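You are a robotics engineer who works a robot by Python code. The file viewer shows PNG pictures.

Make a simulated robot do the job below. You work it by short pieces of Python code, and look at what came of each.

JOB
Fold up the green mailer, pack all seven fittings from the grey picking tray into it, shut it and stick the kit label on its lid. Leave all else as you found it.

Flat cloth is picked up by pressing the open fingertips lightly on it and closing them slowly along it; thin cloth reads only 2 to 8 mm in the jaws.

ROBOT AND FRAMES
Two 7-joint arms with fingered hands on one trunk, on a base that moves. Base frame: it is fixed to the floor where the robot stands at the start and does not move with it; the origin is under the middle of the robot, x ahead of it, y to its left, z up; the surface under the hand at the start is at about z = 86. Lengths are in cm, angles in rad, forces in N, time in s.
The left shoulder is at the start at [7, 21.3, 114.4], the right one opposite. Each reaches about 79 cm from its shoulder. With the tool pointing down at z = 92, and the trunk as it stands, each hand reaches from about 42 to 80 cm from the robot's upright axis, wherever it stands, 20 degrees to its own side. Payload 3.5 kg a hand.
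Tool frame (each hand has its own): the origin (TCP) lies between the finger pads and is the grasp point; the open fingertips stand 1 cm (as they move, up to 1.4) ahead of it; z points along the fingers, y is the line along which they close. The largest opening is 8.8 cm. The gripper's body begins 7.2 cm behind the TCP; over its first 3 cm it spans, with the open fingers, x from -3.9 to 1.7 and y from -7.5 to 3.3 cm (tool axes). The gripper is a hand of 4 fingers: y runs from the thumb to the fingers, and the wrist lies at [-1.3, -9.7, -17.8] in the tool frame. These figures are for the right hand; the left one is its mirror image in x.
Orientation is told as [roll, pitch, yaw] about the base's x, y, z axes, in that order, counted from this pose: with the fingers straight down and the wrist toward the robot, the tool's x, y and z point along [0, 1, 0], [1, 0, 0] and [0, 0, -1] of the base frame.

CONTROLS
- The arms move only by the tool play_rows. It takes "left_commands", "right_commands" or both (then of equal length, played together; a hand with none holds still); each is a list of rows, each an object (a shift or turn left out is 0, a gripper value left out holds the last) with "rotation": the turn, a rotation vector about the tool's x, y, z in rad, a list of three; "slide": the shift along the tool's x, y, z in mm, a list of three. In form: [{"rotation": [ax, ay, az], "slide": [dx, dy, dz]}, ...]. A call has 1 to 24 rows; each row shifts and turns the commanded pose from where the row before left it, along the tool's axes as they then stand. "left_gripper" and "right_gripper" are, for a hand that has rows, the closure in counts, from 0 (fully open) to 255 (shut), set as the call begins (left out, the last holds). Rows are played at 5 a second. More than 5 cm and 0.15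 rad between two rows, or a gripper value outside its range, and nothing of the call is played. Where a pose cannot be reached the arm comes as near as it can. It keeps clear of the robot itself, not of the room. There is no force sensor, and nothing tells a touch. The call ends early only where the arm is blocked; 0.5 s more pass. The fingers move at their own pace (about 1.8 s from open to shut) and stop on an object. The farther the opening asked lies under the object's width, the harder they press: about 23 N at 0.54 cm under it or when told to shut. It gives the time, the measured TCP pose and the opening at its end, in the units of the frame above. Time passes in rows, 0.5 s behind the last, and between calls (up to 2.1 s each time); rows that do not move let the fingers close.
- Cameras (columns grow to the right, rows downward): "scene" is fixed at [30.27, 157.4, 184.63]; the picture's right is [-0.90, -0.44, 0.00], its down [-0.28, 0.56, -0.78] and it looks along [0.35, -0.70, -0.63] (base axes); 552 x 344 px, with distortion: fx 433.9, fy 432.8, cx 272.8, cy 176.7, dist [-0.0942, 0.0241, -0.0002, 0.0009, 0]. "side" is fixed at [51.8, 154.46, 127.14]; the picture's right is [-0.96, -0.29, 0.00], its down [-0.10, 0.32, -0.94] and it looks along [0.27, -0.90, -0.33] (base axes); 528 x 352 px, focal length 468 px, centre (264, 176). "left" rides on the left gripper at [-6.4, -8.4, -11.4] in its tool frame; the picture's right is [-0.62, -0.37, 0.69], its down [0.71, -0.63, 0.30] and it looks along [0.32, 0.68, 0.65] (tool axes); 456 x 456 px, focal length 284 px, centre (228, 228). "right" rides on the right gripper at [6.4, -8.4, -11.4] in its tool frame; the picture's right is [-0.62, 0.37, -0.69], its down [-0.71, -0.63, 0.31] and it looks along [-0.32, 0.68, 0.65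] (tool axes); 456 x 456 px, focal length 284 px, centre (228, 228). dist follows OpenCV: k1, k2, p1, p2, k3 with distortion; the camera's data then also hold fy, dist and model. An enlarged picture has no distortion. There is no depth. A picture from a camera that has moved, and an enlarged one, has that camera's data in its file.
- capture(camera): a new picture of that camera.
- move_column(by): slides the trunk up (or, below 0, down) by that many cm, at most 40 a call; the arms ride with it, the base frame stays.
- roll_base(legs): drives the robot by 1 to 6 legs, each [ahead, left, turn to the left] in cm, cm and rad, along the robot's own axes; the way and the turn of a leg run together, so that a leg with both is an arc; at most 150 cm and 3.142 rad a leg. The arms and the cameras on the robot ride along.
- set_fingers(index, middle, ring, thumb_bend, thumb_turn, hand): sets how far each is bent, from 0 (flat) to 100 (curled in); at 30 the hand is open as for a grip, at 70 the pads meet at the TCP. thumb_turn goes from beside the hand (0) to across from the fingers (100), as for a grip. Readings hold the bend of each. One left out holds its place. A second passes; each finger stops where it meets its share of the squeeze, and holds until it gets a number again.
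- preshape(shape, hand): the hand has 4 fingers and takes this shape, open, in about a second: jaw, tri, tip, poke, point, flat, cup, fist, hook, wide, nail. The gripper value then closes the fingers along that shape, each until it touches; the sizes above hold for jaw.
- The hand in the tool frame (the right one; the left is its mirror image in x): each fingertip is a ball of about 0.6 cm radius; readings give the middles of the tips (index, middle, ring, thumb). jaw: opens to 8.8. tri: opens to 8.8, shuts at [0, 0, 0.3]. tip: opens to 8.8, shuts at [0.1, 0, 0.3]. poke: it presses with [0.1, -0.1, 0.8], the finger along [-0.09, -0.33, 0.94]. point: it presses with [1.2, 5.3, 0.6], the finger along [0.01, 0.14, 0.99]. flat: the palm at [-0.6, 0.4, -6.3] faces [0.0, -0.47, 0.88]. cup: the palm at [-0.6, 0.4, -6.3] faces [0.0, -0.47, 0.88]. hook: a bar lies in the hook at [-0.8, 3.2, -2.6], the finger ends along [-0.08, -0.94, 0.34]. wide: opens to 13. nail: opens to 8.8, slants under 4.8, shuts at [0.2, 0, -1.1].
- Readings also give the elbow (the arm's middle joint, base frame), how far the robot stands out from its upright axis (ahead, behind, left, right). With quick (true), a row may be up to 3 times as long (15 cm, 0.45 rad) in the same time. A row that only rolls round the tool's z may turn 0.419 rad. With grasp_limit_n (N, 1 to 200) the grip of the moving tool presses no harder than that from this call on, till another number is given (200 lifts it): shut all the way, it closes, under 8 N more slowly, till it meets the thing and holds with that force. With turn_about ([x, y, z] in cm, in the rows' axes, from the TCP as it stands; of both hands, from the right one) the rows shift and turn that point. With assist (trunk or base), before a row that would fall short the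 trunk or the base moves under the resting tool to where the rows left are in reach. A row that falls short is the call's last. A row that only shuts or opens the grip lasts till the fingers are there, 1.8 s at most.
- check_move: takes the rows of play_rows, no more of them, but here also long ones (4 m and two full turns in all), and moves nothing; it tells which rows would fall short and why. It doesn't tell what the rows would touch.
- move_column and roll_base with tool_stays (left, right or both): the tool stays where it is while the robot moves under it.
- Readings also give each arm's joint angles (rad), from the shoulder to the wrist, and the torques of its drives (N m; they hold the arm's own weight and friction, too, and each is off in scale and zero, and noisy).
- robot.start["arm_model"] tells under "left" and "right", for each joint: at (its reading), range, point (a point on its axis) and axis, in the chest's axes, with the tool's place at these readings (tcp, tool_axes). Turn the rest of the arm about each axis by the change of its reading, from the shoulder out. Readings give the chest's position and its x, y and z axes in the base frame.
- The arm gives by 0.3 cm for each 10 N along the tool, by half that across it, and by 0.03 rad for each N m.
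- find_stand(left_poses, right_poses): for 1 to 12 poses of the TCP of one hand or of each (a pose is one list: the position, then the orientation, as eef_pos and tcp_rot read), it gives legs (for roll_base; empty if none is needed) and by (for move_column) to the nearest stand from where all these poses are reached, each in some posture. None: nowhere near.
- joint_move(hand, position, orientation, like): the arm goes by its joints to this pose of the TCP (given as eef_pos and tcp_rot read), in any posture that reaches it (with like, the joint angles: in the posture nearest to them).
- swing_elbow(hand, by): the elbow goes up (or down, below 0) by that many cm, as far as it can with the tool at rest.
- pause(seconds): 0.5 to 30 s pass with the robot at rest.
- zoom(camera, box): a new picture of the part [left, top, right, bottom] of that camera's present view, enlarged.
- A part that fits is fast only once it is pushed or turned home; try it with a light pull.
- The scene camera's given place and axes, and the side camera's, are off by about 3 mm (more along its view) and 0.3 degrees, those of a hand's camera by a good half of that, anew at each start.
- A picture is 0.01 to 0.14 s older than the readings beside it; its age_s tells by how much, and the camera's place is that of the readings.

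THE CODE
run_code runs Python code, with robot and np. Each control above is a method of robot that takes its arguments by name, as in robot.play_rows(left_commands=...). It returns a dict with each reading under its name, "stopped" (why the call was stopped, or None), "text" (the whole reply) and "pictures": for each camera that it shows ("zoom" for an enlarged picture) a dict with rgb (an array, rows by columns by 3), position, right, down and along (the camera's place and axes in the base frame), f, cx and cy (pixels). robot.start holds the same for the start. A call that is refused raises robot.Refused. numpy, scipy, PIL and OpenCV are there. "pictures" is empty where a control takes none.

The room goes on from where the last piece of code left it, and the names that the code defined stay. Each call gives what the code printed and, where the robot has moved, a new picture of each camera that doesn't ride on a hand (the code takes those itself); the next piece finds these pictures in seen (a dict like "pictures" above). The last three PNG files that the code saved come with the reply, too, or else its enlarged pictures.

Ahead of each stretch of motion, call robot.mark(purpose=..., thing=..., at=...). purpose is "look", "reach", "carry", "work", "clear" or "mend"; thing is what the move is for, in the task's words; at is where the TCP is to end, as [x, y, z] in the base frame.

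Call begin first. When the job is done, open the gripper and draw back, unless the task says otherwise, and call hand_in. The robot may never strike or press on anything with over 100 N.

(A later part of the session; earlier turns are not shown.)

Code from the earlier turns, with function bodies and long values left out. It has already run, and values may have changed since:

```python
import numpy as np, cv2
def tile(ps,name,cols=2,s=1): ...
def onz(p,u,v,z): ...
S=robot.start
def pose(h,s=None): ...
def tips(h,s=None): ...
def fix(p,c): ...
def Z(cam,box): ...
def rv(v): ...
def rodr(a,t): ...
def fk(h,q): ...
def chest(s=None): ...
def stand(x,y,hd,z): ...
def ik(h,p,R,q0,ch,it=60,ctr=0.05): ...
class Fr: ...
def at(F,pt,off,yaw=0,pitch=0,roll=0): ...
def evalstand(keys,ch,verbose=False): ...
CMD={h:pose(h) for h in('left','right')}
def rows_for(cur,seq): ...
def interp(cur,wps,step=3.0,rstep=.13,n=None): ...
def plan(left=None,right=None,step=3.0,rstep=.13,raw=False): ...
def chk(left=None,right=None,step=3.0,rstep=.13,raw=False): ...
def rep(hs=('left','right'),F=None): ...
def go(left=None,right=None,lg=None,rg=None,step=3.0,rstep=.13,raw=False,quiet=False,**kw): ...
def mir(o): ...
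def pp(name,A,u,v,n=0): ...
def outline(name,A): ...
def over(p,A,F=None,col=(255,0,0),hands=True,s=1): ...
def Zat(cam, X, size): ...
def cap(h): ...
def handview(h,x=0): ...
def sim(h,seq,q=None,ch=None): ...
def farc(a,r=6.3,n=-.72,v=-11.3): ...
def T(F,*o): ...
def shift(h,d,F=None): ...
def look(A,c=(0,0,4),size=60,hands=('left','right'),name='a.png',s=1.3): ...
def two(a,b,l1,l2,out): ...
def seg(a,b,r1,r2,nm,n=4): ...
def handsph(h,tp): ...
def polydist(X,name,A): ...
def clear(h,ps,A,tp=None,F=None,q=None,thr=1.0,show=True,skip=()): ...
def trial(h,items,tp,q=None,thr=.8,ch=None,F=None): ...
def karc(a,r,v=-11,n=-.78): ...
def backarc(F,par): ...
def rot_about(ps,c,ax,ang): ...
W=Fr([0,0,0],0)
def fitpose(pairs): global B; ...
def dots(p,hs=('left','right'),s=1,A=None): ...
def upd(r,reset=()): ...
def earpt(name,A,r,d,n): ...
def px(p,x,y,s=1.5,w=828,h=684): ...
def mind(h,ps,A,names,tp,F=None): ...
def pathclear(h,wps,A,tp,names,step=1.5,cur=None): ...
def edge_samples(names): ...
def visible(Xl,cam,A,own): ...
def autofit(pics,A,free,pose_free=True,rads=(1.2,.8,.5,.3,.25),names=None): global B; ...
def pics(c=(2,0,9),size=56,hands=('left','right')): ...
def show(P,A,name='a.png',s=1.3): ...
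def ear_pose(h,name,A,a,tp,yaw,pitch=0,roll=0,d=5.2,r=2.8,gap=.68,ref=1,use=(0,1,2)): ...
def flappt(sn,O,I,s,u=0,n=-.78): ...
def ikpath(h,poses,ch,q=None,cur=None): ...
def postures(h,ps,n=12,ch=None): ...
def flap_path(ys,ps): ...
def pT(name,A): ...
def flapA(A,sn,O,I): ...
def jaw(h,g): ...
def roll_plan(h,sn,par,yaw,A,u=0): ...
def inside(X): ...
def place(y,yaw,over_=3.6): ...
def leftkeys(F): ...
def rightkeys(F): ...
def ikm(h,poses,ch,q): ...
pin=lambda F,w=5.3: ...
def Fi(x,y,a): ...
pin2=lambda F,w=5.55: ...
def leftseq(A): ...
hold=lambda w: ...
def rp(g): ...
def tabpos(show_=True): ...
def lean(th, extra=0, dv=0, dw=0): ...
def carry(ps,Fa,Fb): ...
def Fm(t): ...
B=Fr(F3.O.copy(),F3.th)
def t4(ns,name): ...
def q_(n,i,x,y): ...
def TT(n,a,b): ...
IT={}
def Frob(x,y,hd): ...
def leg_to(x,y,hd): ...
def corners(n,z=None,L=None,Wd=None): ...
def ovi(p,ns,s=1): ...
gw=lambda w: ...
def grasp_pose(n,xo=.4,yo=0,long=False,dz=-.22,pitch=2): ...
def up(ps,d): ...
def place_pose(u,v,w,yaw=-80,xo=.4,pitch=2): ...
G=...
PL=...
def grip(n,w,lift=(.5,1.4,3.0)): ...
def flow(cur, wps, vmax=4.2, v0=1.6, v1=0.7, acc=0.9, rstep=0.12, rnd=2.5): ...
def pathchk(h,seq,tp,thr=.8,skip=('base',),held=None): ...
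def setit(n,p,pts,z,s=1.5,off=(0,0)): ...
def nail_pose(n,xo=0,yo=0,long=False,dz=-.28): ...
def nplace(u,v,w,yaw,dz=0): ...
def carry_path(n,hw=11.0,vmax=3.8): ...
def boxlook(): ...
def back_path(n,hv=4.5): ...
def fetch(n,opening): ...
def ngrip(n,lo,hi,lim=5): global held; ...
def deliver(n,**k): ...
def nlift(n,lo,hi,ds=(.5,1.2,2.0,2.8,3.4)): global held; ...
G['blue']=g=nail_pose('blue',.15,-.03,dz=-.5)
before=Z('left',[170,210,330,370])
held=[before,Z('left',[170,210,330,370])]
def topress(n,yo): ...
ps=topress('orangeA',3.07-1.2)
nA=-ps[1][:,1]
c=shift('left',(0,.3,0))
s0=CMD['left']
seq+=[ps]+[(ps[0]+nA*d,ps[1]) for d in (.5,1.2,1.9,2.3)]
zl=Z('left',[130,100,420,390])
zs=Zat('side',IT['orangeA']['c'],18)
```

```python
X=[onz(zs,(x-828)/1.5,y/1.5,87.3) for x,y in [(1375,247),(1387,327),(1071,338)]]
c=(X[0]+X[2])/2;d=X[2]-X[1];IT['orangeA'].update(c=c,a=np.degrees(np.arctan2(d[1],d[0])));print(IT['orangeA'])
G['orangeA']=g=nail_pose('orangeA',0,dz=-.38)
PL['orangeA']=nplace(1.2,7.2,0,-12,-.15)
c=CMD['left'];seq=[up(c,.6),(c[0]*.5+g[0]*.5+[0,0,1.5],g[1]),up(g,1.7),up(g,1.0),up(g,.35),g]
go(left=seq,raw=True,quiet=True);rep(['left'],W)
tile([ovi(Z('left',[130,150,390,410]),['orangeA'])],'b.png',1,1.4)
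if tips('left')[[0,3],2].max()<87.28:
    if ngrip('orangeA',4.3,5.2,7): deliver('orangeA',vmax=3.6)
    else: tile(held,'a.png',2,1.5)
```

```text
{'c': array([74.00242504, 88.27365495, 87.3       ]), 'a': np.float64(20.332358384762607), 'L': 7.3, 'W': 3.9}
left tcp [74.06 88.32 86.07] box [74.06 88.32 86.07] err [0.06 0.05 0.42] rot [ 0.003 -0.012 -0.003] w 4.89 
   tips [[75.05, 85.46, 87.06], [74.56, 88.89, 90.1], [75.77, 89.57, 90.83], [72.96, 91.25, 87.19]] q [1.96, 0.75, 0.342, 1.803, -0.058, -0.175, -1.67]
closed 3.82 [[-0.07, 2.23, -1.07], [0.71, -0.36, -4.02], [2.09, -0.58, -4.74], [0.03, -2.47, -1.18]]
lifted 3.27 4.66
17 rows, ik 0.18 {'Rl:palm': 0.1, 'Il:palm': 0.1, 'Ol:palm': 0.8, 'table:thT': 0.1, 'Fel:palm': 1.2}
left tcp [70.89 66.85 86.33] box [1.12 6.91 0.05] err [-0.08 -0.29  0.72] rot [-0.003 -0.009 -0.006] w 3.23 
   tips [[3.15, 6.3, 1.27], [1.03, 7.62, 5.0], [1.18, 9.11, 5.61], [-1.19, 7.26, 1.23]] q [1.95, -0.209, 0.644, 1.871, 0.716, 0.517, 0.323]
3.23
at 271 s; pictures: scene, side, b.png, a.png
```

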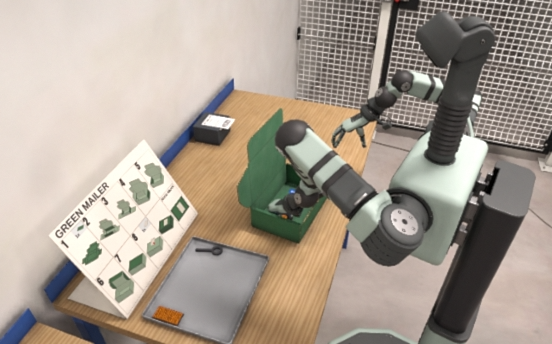

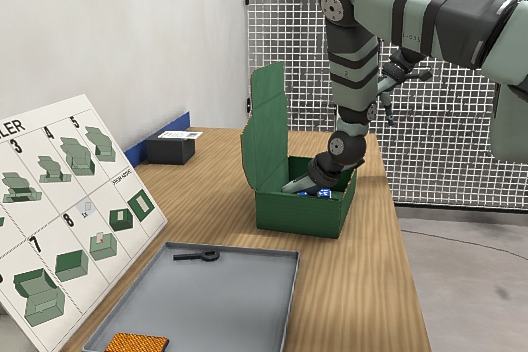

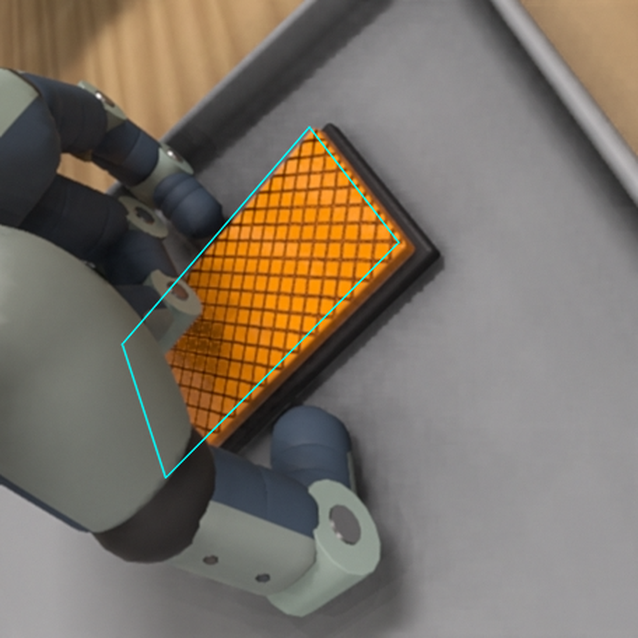

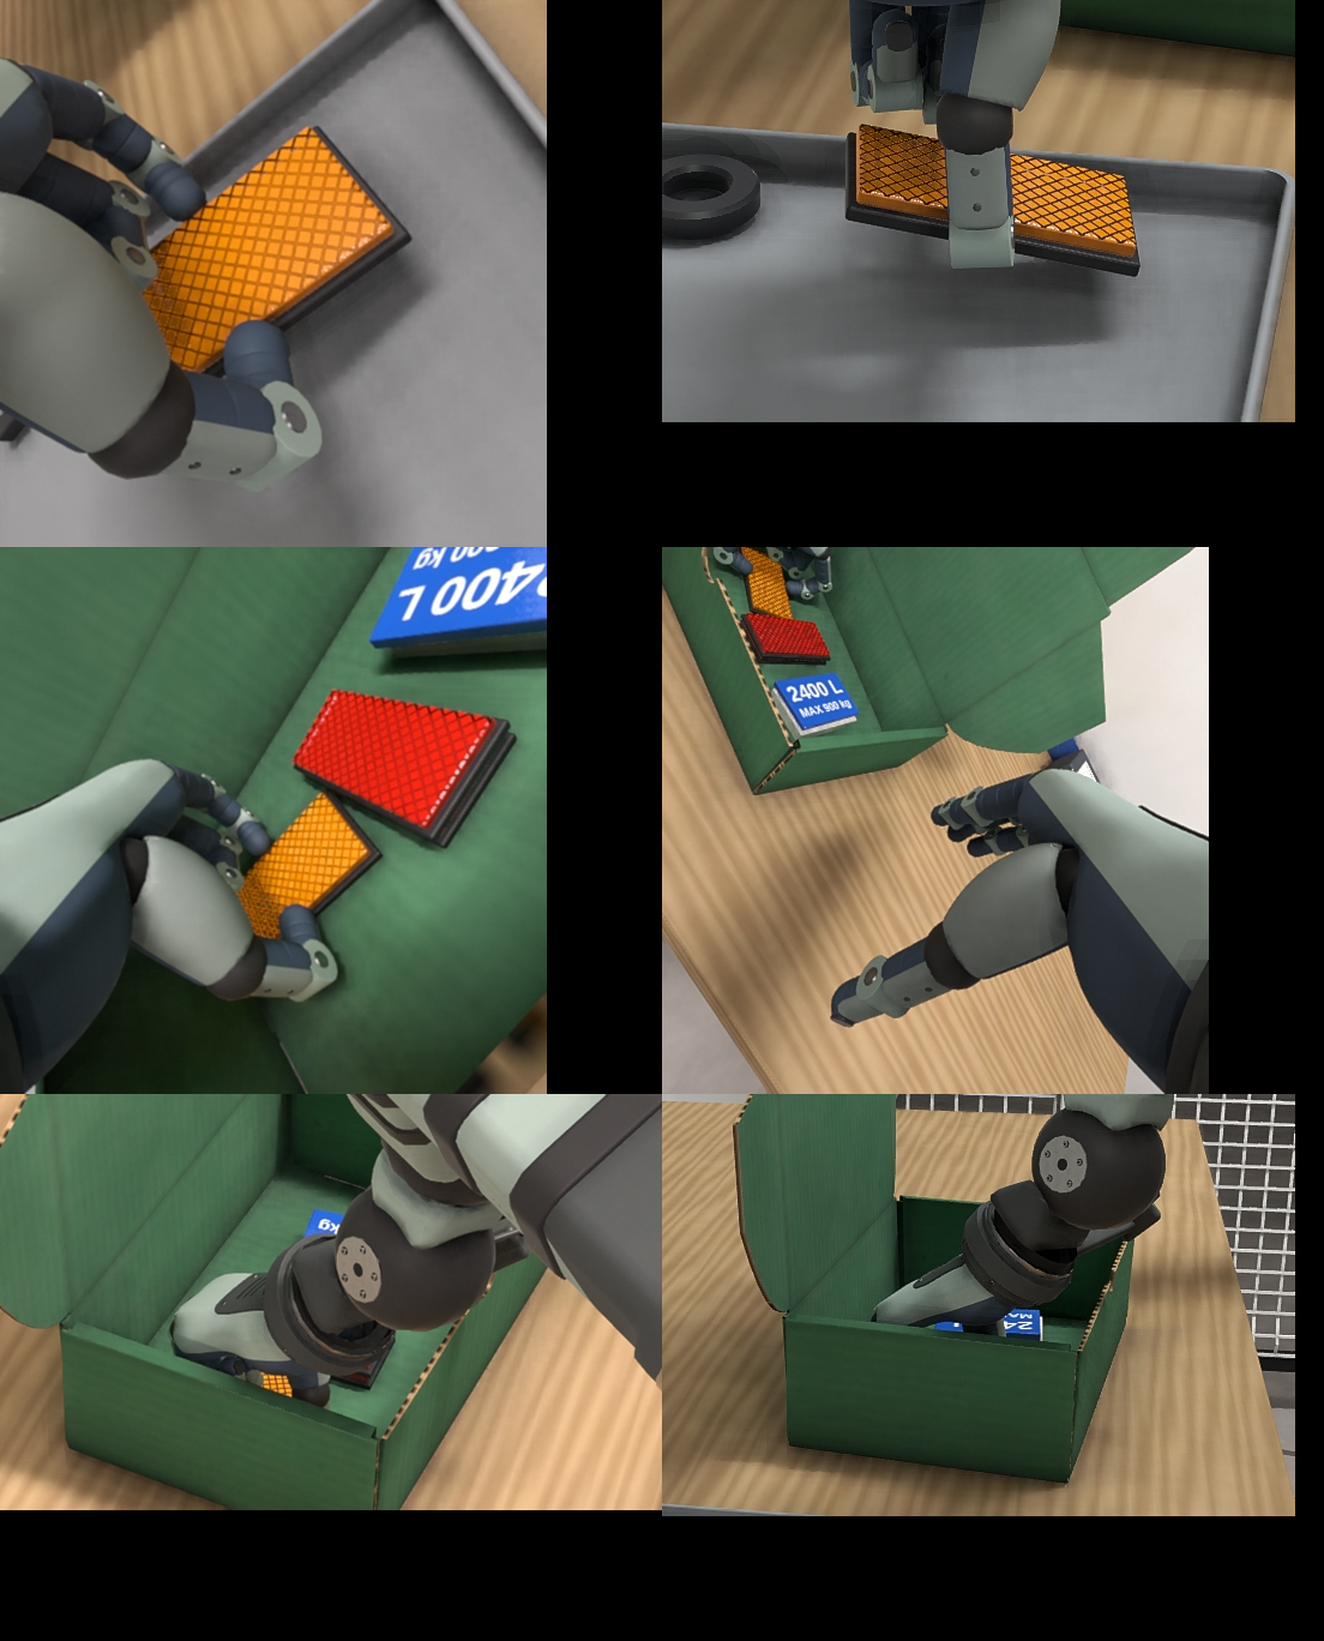

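```python
go(left=[shift('left',(0,.1,-.45))],raw=True)
zb=Zat('scene',IT['orangeB']['c'],15)
tile([cap('left'),ovi(zb,['orangeB']),cap('right'),ovi(Zat('scene',IT['key']['c'],15),['key'])],'a.png',2,1.5)
```

```text
left tcp [70.92 66.91 86.27] box [ 1.15  6.97 -0.01] err [-0.05 -0.33  1.11] rot [-0.005 -0.013 -0.005] w 3.35 
   tips [[3.17, 6.36, 1.22], [1.03, 7.69, 4.94], [1.18, 9.18, 5.55], [-1.13, 7.4, 1.2]] q [1.944, -0.211, 0.641, 1.866, 0.712, 0.522, 0.321]
at 272 s; pictures: scene, side, a.png
```

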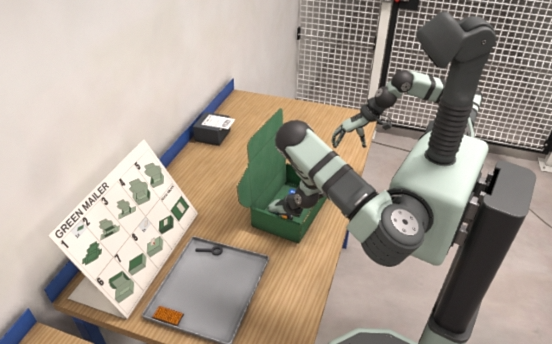

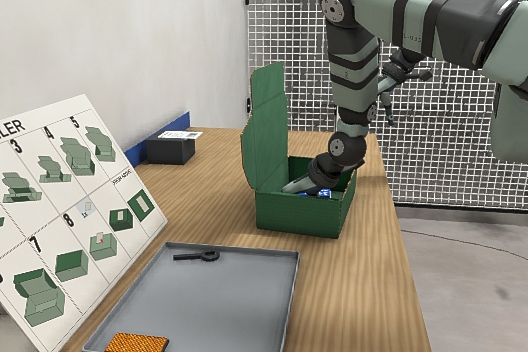

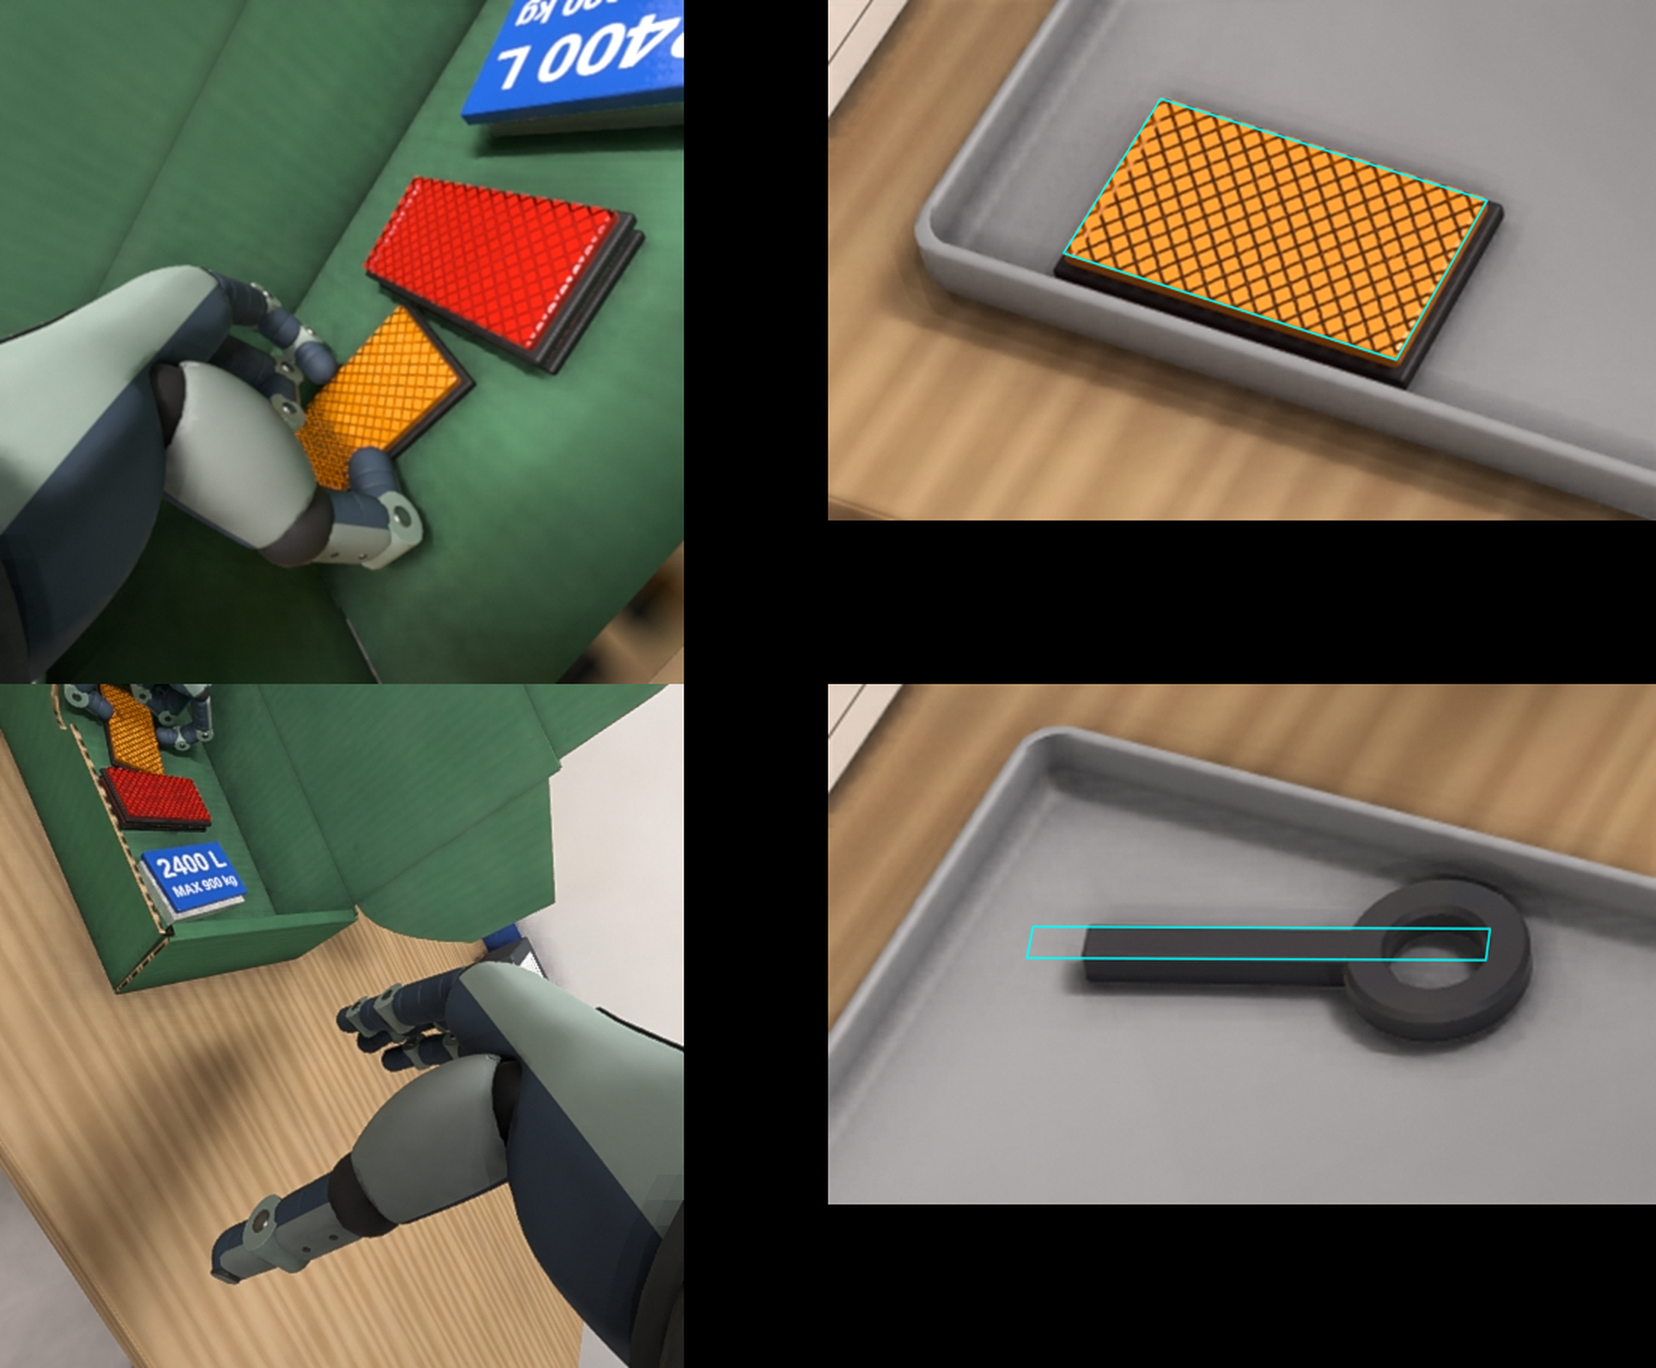

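```python
it=IT['orangeB'];R=W.ori(it['a']-90,-10);ti=np.array([0,3.07,-1.08]);nB=W.ori(it['a']-90,0)[:,1]
ps=(np.array([*it['c'][:2],87.87-.42])-nB*.5-R@ti,R);G['orangeB']=ps
c=shift('left',(0,-.3,.9));s0=CMD['left'];CMD['left']=c;seq=[c,c]+back_path('orangeB',4);CMD['left']=s0
seq+=[ps]+[(ps[0]+nB*d,ps[1]) for d in (.5,1.3,2.3,3.3,4.1,4.6)]
pathchk('left',seq,np.array(S['left_fingertips']),.8);print(ps[0]+R@np.array([0,-3.1,-1.08]))
robot.mark(purpose='reach',thing='fittings (amber reflector)',at=seq[-1][0].round(1).tolist())
go(left=seq,lg=gw(4.8),raw=True,quiet=True,grasp_limit_n=200);rep(['left'],W)
zl=Z('left',[130,100,420,390]);zs=Zat('side',IT['orangeB']['c']+[0,-3,0],18)
tile([ovi(zl,['orangeB']),ovi(zs,['orangeB']),cap('right'),Zat('scene',B.w((0,0,3)),34)],'a.png',2,1.5)
```

```text
29 rows, ik 0.25 {'Rl:palm': 0.6, 'Il:palm': 0.5, 'table:thT': 0.6}
[ 81.44162532 118.09000299  88.52140926]
left tcp [ 82.68 110.7   87.25] box [ 82.68 110.7   87.25] err [0.26 0.01 0.33] rot [-0.009 -0.006 -0.001] w 4.86 
   tips [[83.06, 107.46, 87.86], [83.45, 110.41, 91.21], [84.72, 110.63, 91.86], [82.35, 113.43, 88.84]] q [1.744, 0.761, 0.253, 0.867, -0.129, -1.042, -1.901]
at 279 s; pictures: scene, side, a.png
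```

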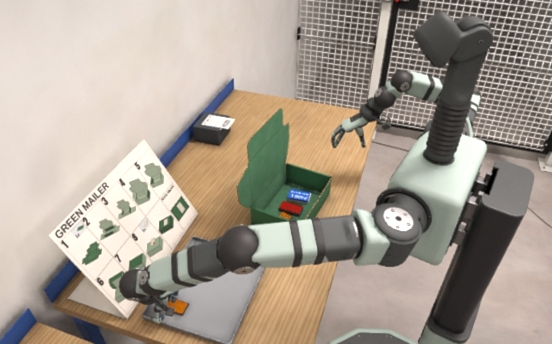

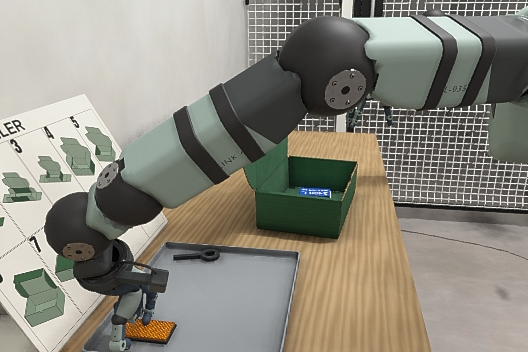

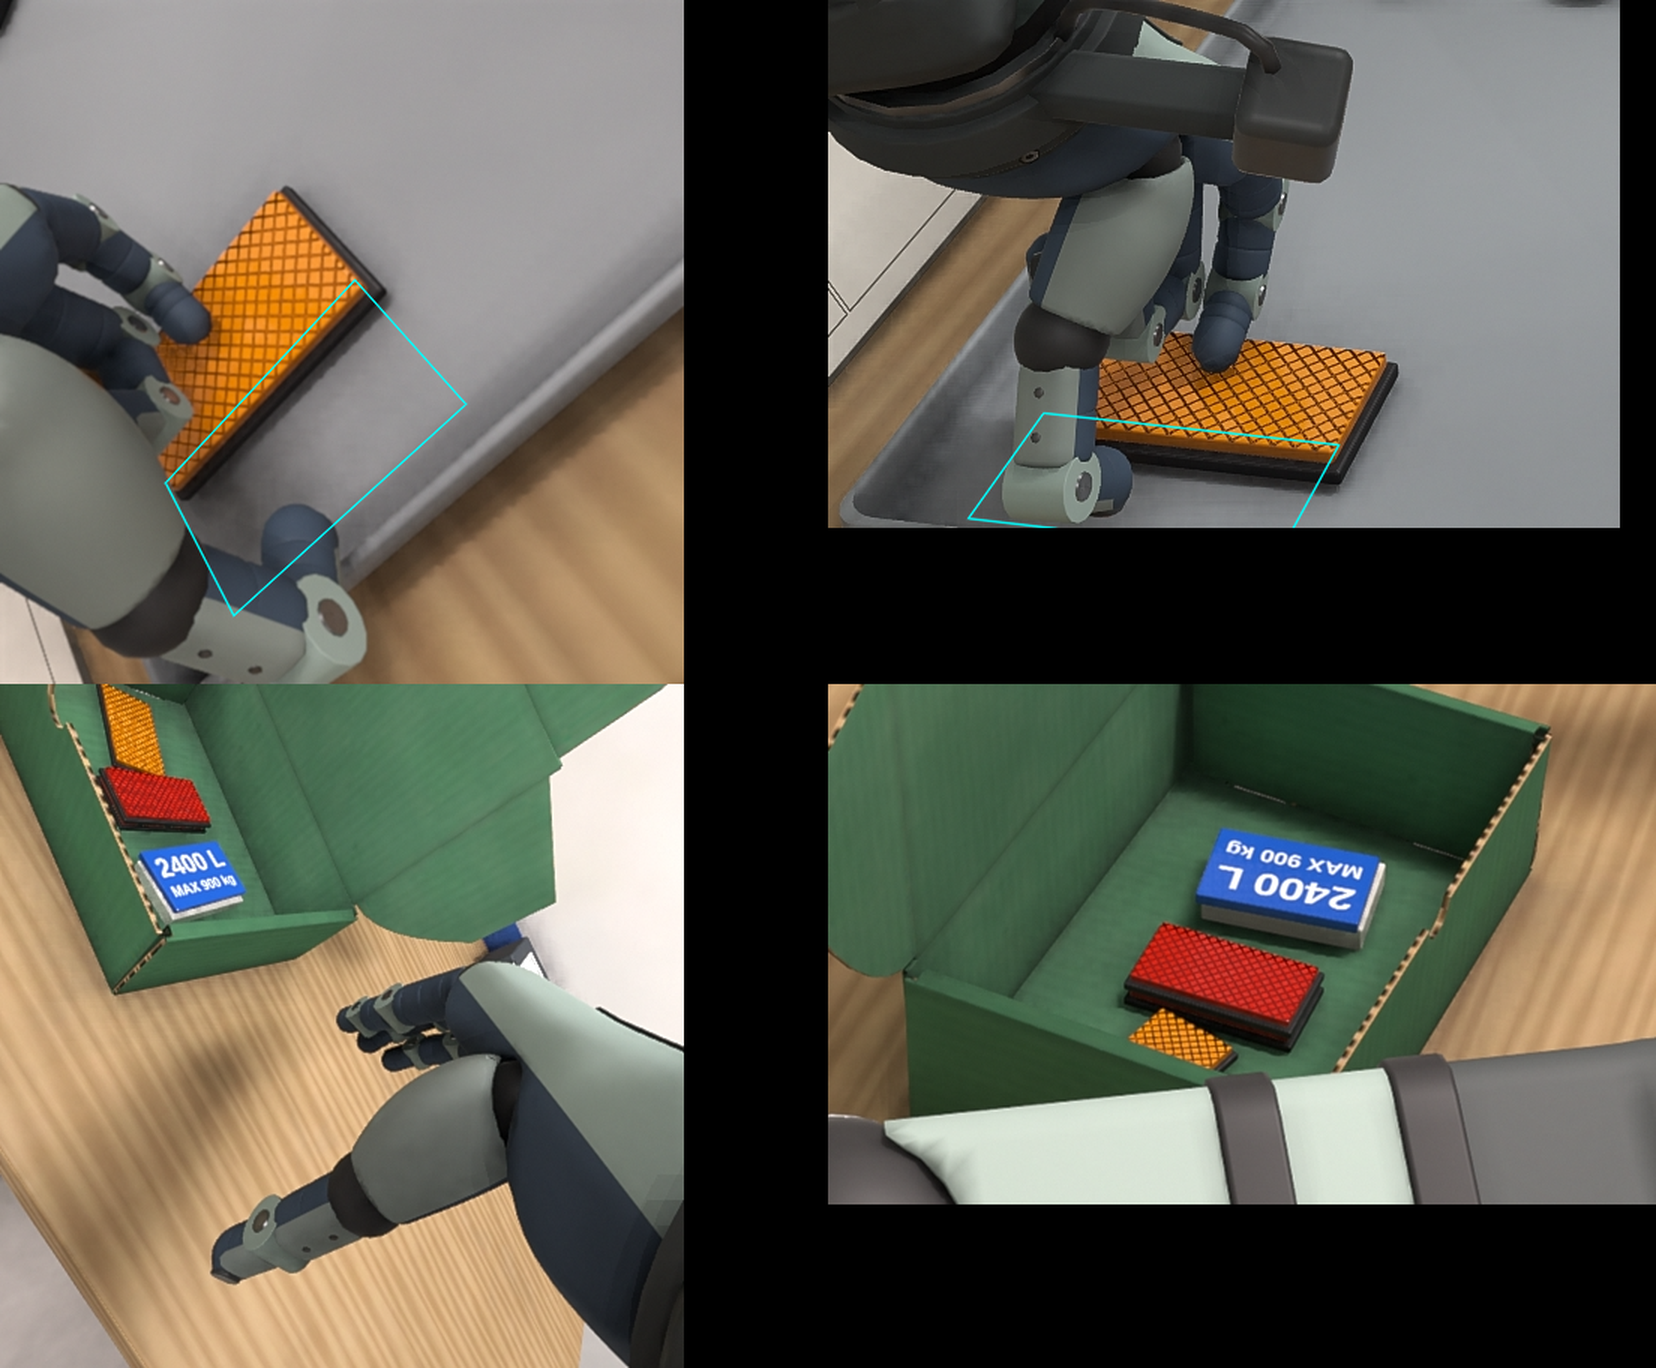

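```python
X=[onz(zs,(x-828)/1.5,y/1.5,87.3) for x,y in [(1386,353),(1335,447),(1100,428)]]
d=X[2]-X[1];d/=np.linalg.norm(d);IT['orangeB'].update(c=(X[0]+X[1])/2+d*3.49,a=np.degrees(np.arctan2(d[1],d[0])));print(IT['orangeB'])
zb=Zat('scene',B.w((0,0,3)),34);Xr=B.l(np.array([onz(zb,(x-828)/1.5,(y-684)/1.5,86.28+1.5) for x,y in [(1163,923),(1320,966),(1288,1019),(1128,974)]]));print(Xr.round(2),Xr.mean(0))
G['orangeB']=g=nail_pose('orangeB',.15,dz=-.38)
dr=Xr[0]-Xr[1];PL['orangeB']=nplace(Xr.mean(0)[0]-.1,Xr.mean(0)[1]-.1,1.5,np.degrees(np.arctan2(dr[1],dr[0]))-90,-.1)
c=CMD['left'];seq=interp(c,[up(c,.8),up(g,2.2)],1.2,.07)+[up(g,1.2),up(g,.45),g]
go(left=seq,raw=True,quiet=True);rep(['left'],W)
tile([ovi(Z('left',[130,150,390,410]),['orangeB'])],'b.png',1,1.4)
if tips('left')[[0,3],2].max()<87.28:
    if ngrip('orangeB',4.3,5.2,6): deliver('orangeB',vmax=3.8)
    else: tile(held,'a.png',2,1.5)
```

```text
{'c': array([ 82.76281933, 108.37912124,  87.3       ]), 'a': np.float64(9.707505986372986), 'L': 7.3, 'W': 3.9}
[[ 4.19 -1.19  1.5 ]
 [-2.76 -1.69  1.5 ]
 [-2.85  1.81  1.5 ]
 [ 4.14  2.3   1.5 ]] [0.68240508 0.30977735 1.5       ]
left tcp [ 82.81 108.59  86.02] box [ 82.81 108.59  86.02] err [0.2  0.24 0.37] rot [ 0.007 -0.006 -0.003] w 4.86 
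   tips [[83.33, 105.6, 87.09], [83.48, 108.95, 90.0], [84.72, 109.32, 90.63], [82.22, 111.54, 87.15]] q [1.599, 0.824, 0.457, 0.792, -0.206, -1.096, -1.859]
closed 3.84 [[-0.17, 2.4, -1.08], [0.75, -0.27, -3.97], [2.04, -0.43, -4.59], [-0.02, -2.45, -1.18]]
lifted 3.26 4.59
21 rows, ik 0.47 {}
left tcp [70.39 60.   87.9 ] box [0.66 0.06 1.62] err [ 0.08 -0.15  0.74] rot [-0.008 -0.008 -0.005] w 3.28 
   tips [[0.52, -2.14, 2.88], [1.29, 0.29, 6.52], [2.72, 0.61, 7.19], [0.33, 2.27, 2.83]] q [1.822, 0.061, 0.696, 1.587, 0.056, -0.108, -1.332]
3.28
at 288 s; pictures: scene, side, b.png, a.png
```

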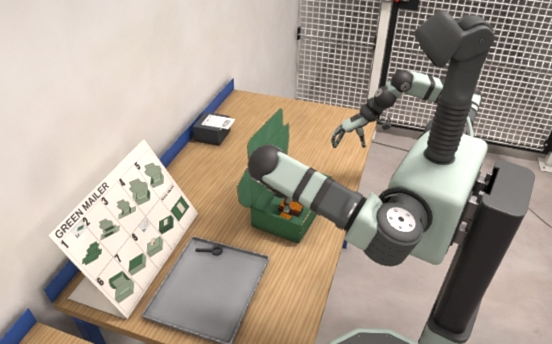

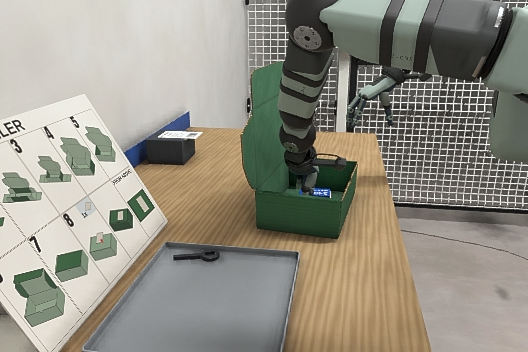

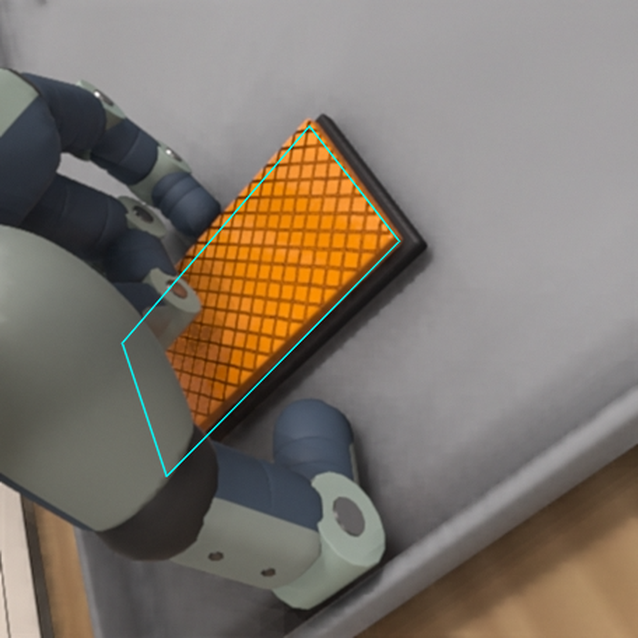

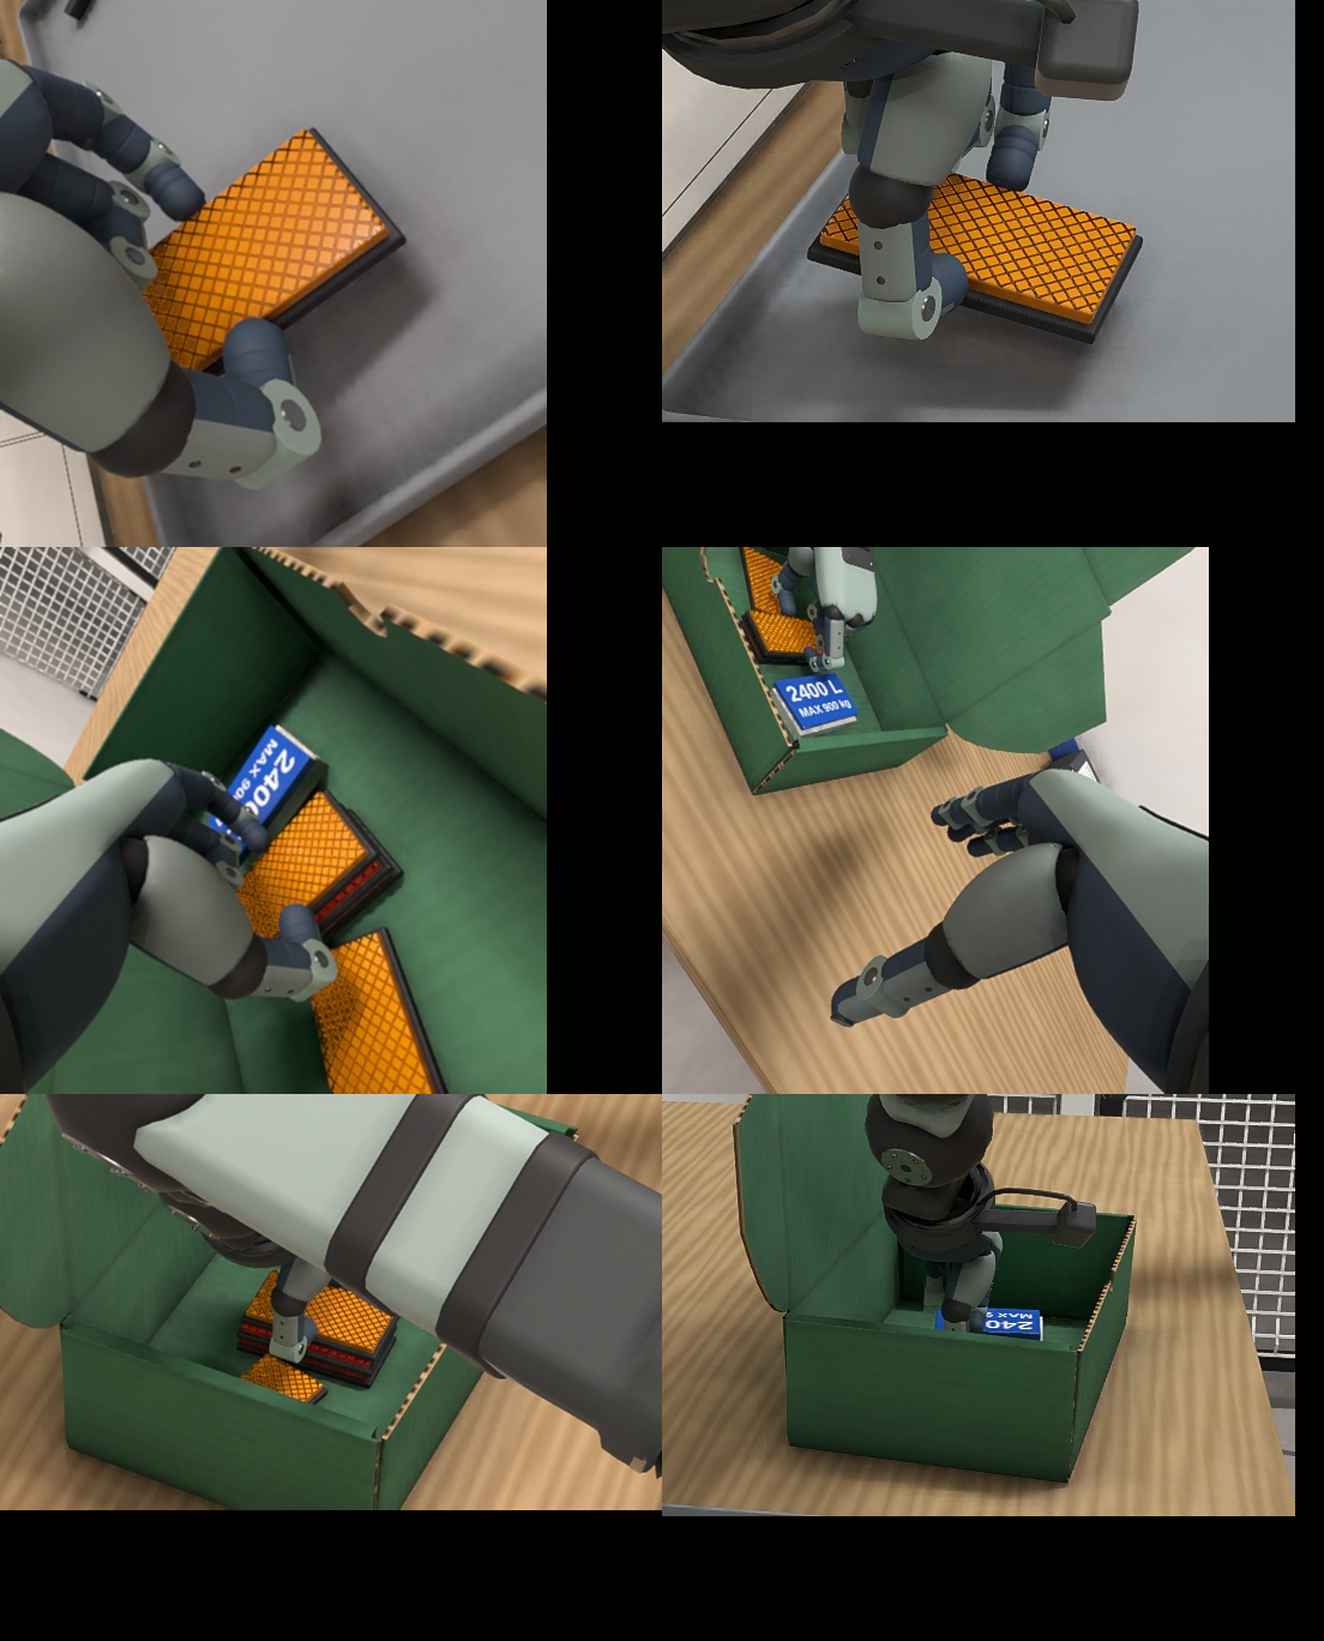

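```python
c=shift('left',(0,0,.5));l=B.l(c[0])
seq=[c,c]+flow(c,[up(c,4),(B.w((-.3,3.5,10.5)),c[1]),(B.w((-.6,9,11.2)),B.ori(-80))],v0=1,v1=2)
robot.mark(purpose='reach',thing='fittings (key)',at=[85.6,88,87.3])
go(left=seq,lg=gw(4.8),raw=True,quiet=True,grasp_limit_n=200)
upd(robot.preshape(shape='tri',hand='left'));print(S['left_fingertips'],S['left_grip_width'])
zk=Zat('side',IT['key']['c'],13)
tile([ovi(zk,['key']),Zat('scene',B.w((0,0,3)),34),cap('left'),cap('right')],'a.png',2,1.5)
```

```text
[[-0.57, 4.91, 0.34], [0.81, 4.49, 0.42], [2.02, -0.58, -4.54], [-0.12, -4.92, 0.13]] 8.0
at 291 s; pictures: scene, side, a.png
```

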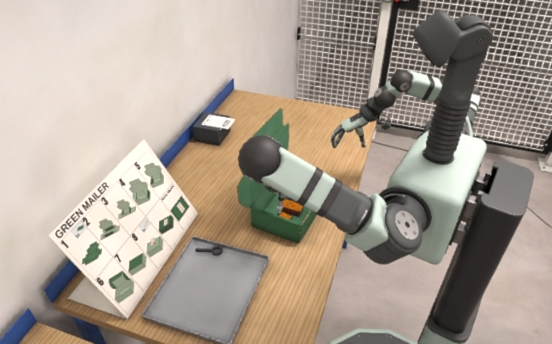

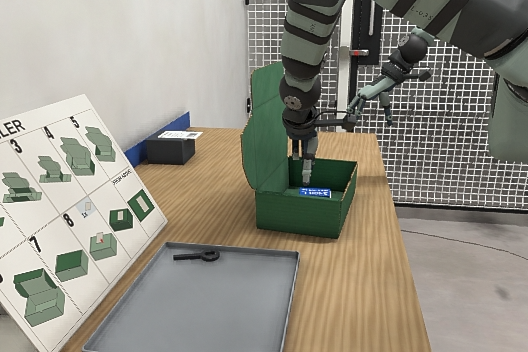

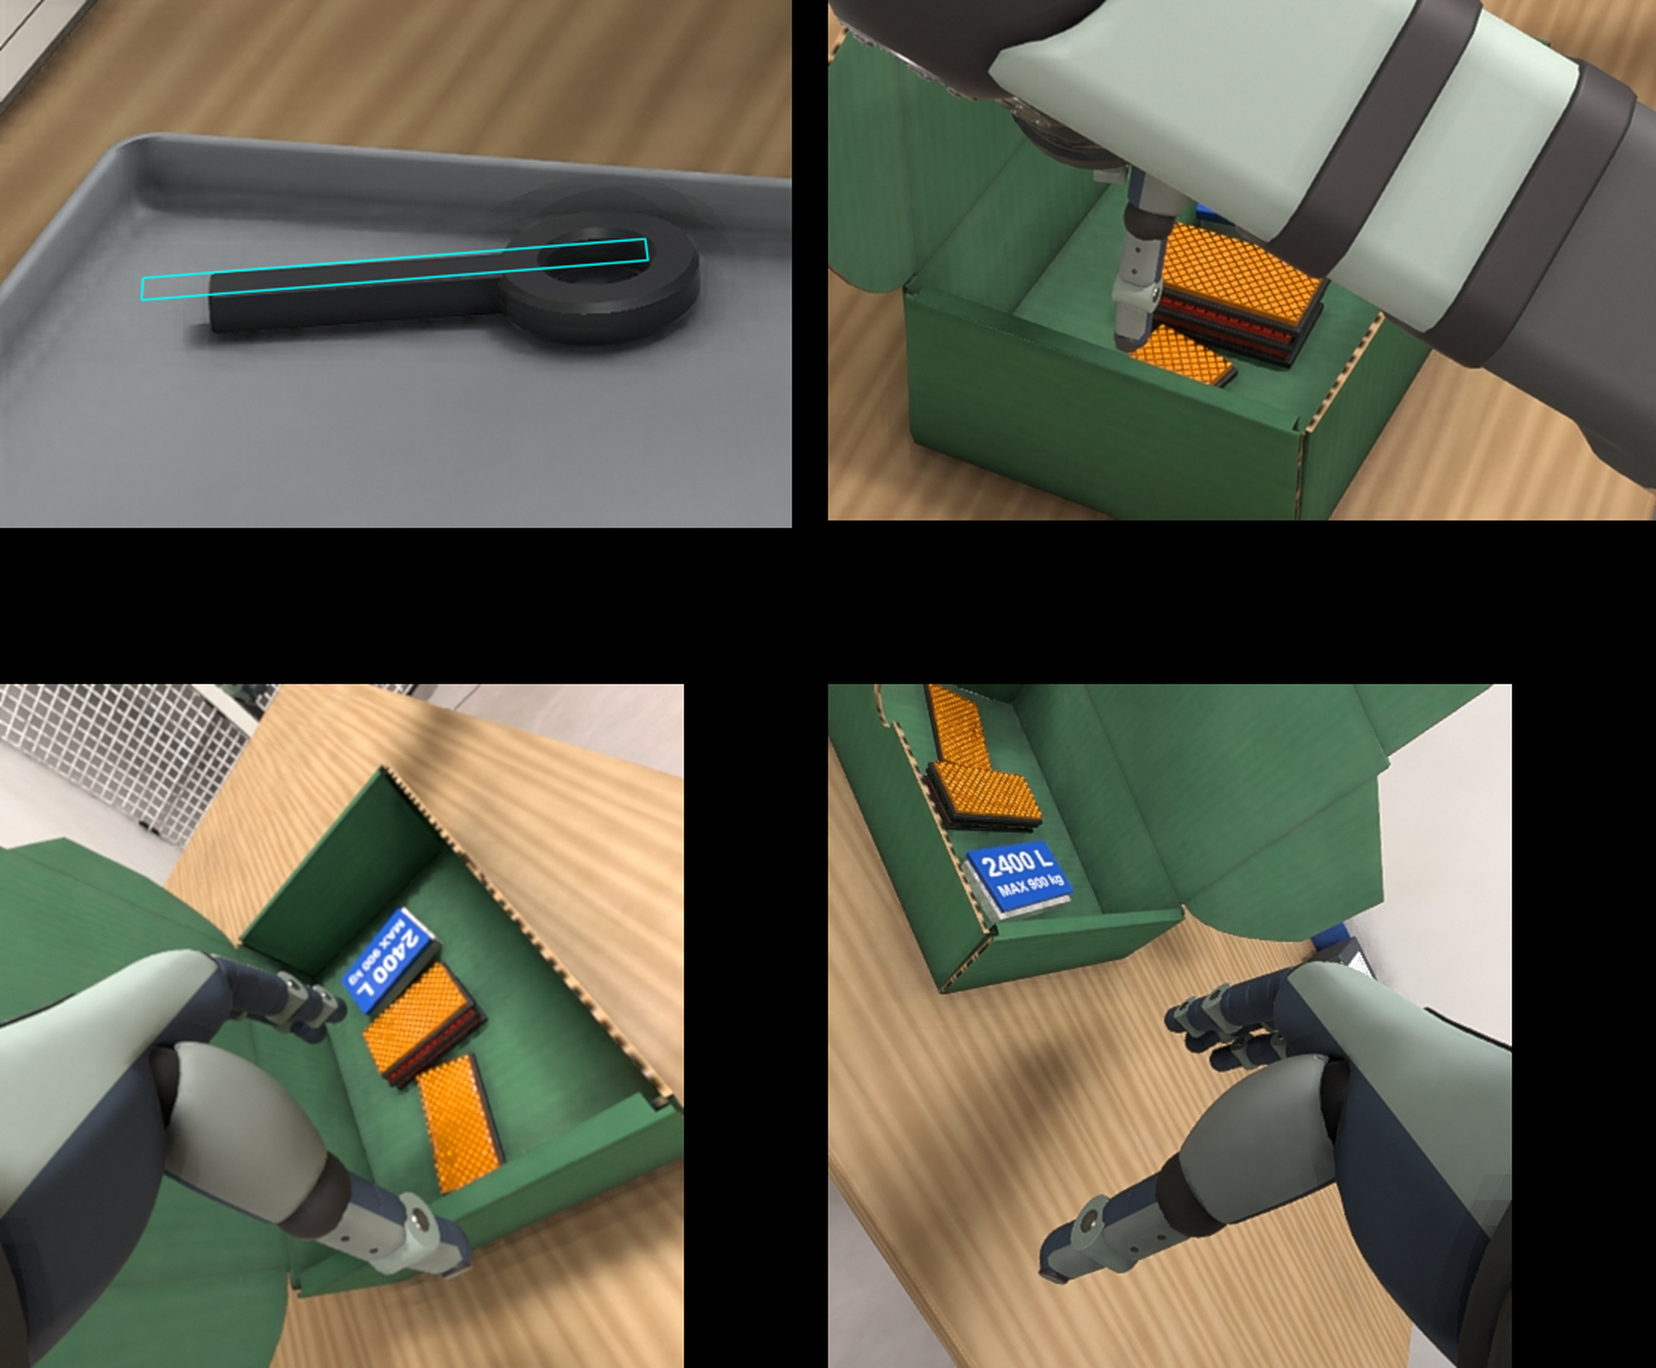

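```python
G['key']=g=grasp_pose('key',-.1,.05,dz=-.5,pitch=1)
c=CMD['left']
seq=flow(c,[(B.w((-.5,21,11)),B.ori(-74)),up(g,4.5),g],v0=2,v1=.5)
pathchk('left',seq,jaw('left',190),.8)
go(left=seq,lg=gw(1.9),raw=True,quiet=True);rep(['left'],W);print(S['left_fingertips'])
tile([Z('left',[170,170,350,350]),Zat('side',IT['key']['c'],13)],'a.png',2,1.5)
```

```text
12 rows, ik 0.41 {'table:thT': -0.0}
left tcp [85.81 88.05 87.39] box [85.81 88.05 87.39] err [ 0.13 -0.    0.44] rot [ 0.    -0.002  0.001] w 1.92 
   tips [[85.85, 86.25, 87.21], [87.15, 87.05, 87.1], [87.33, 89.52, 91.92], [85.14, 89.49, 86.93]] q [1.799, 0.59, 0.482, 1.29, -0.073, -0.449, -1.461]
[[-0.75, 1.63, 0.21], [0.77, 1.48, 0.32], [2.02, -0.58, -4.54], [0.02, -1.6, 0.43]]
at 296 s; pictures: scene, side, a.png
```

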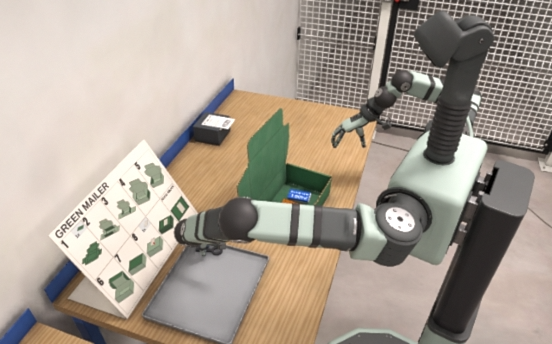

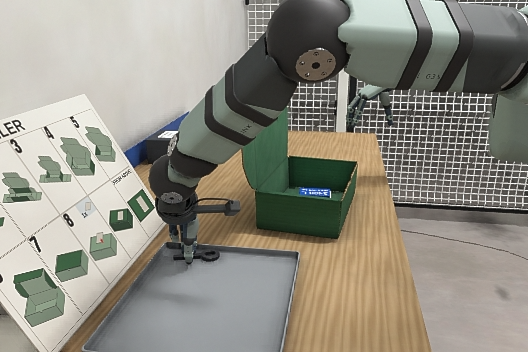

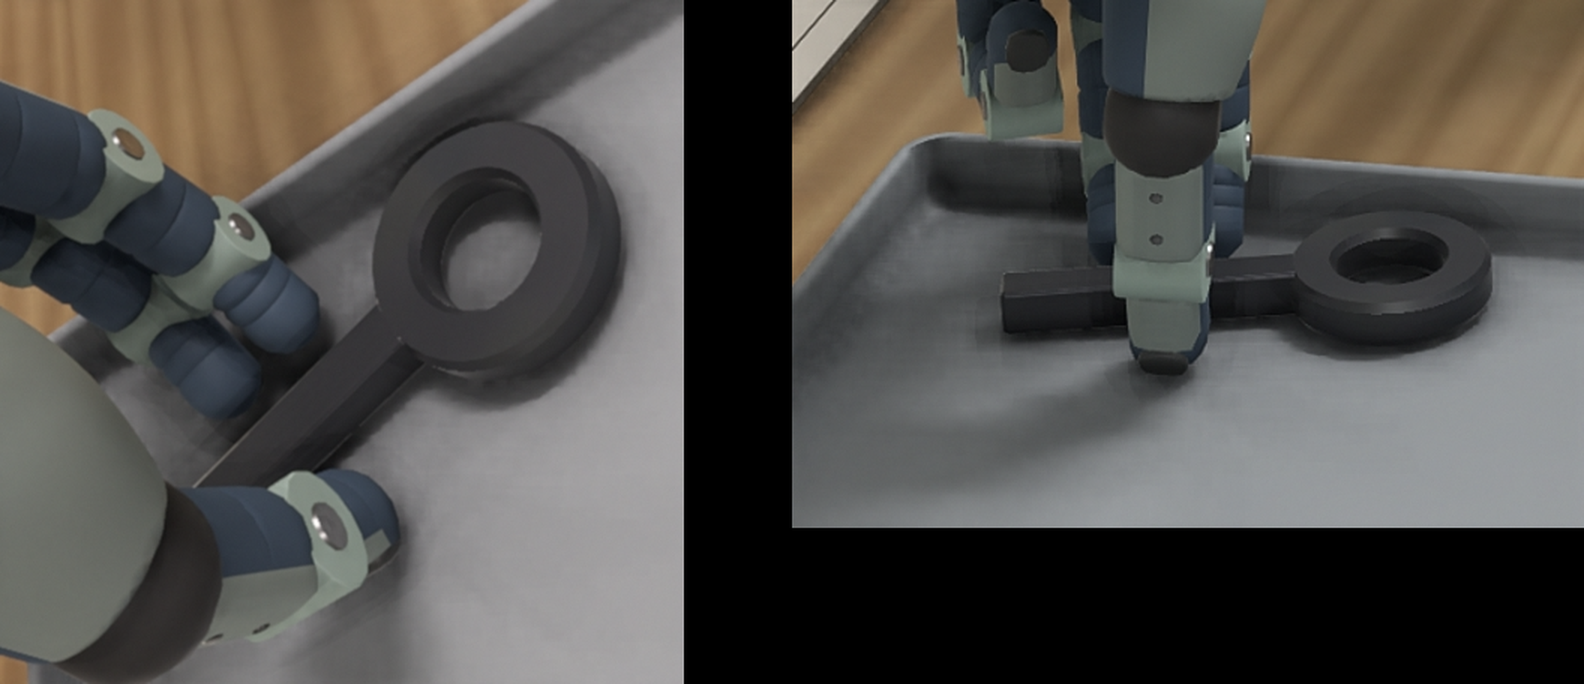

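```python
g=(G['key'][0]-[0,0,.15],W.ori(25.8-90,-4,3));G['key']=g
go(left=[g,g,g],lg=255,raw=True,quiet=True);rep(['left'],W);print(S['left_fingertips'],S['left_bend'])
a_=Z('left',[170,170,350,350])
robot.mark(purpose='carry',thing='fittings (key)',at=B.w((1.5,-6,2.7)).round(1).tolist())
go(left=[up(g,d) for d in (.25,.5,.8,1.2,1.8,2.6,3.4)],raw=True,quiet=True);print(S['left_fingertips'],S['left_bend'])
held=[Z('left',[170,170,350,350]),Zat('side',pose('left')[0],13)];tile([a_]+held,'a.png',3,1.1)
```

```text
left tcp [86.05 87.63 87.43] box [86.05 87.63 87.43] err [ 0.37 -0.42  0.63] rot [-0.011 -0.009 -0.004] w 0.53 
   tips [[85.62, 86.8, 86.91], [87.03, 87.28, 87.2], [87.5, 88.68, 92.1], [85.56, 88.73, 87.17]] q [1.843, 0.532, 0.447, 1.325, -0.01, -0.384, -1.456]
[[-0.77, 0.59, 0.45], [0.72, 0.75, 0.23], [2.02, -0.58, -4.54], [0.02, -1.19, 0.33]] [69.0, 68.0, 95.0, 66.0, 100.0]
[[-0.62, 0.53, 0.25], [0.78, -0.57, -0.28], [2.14, -0.4, -5.51], [-0.03, 0.41, -0.19]] [70.0, 75.0, 100.0, 76.0, 100.0]
at 299 s; pictures: scene, side, a.png
```

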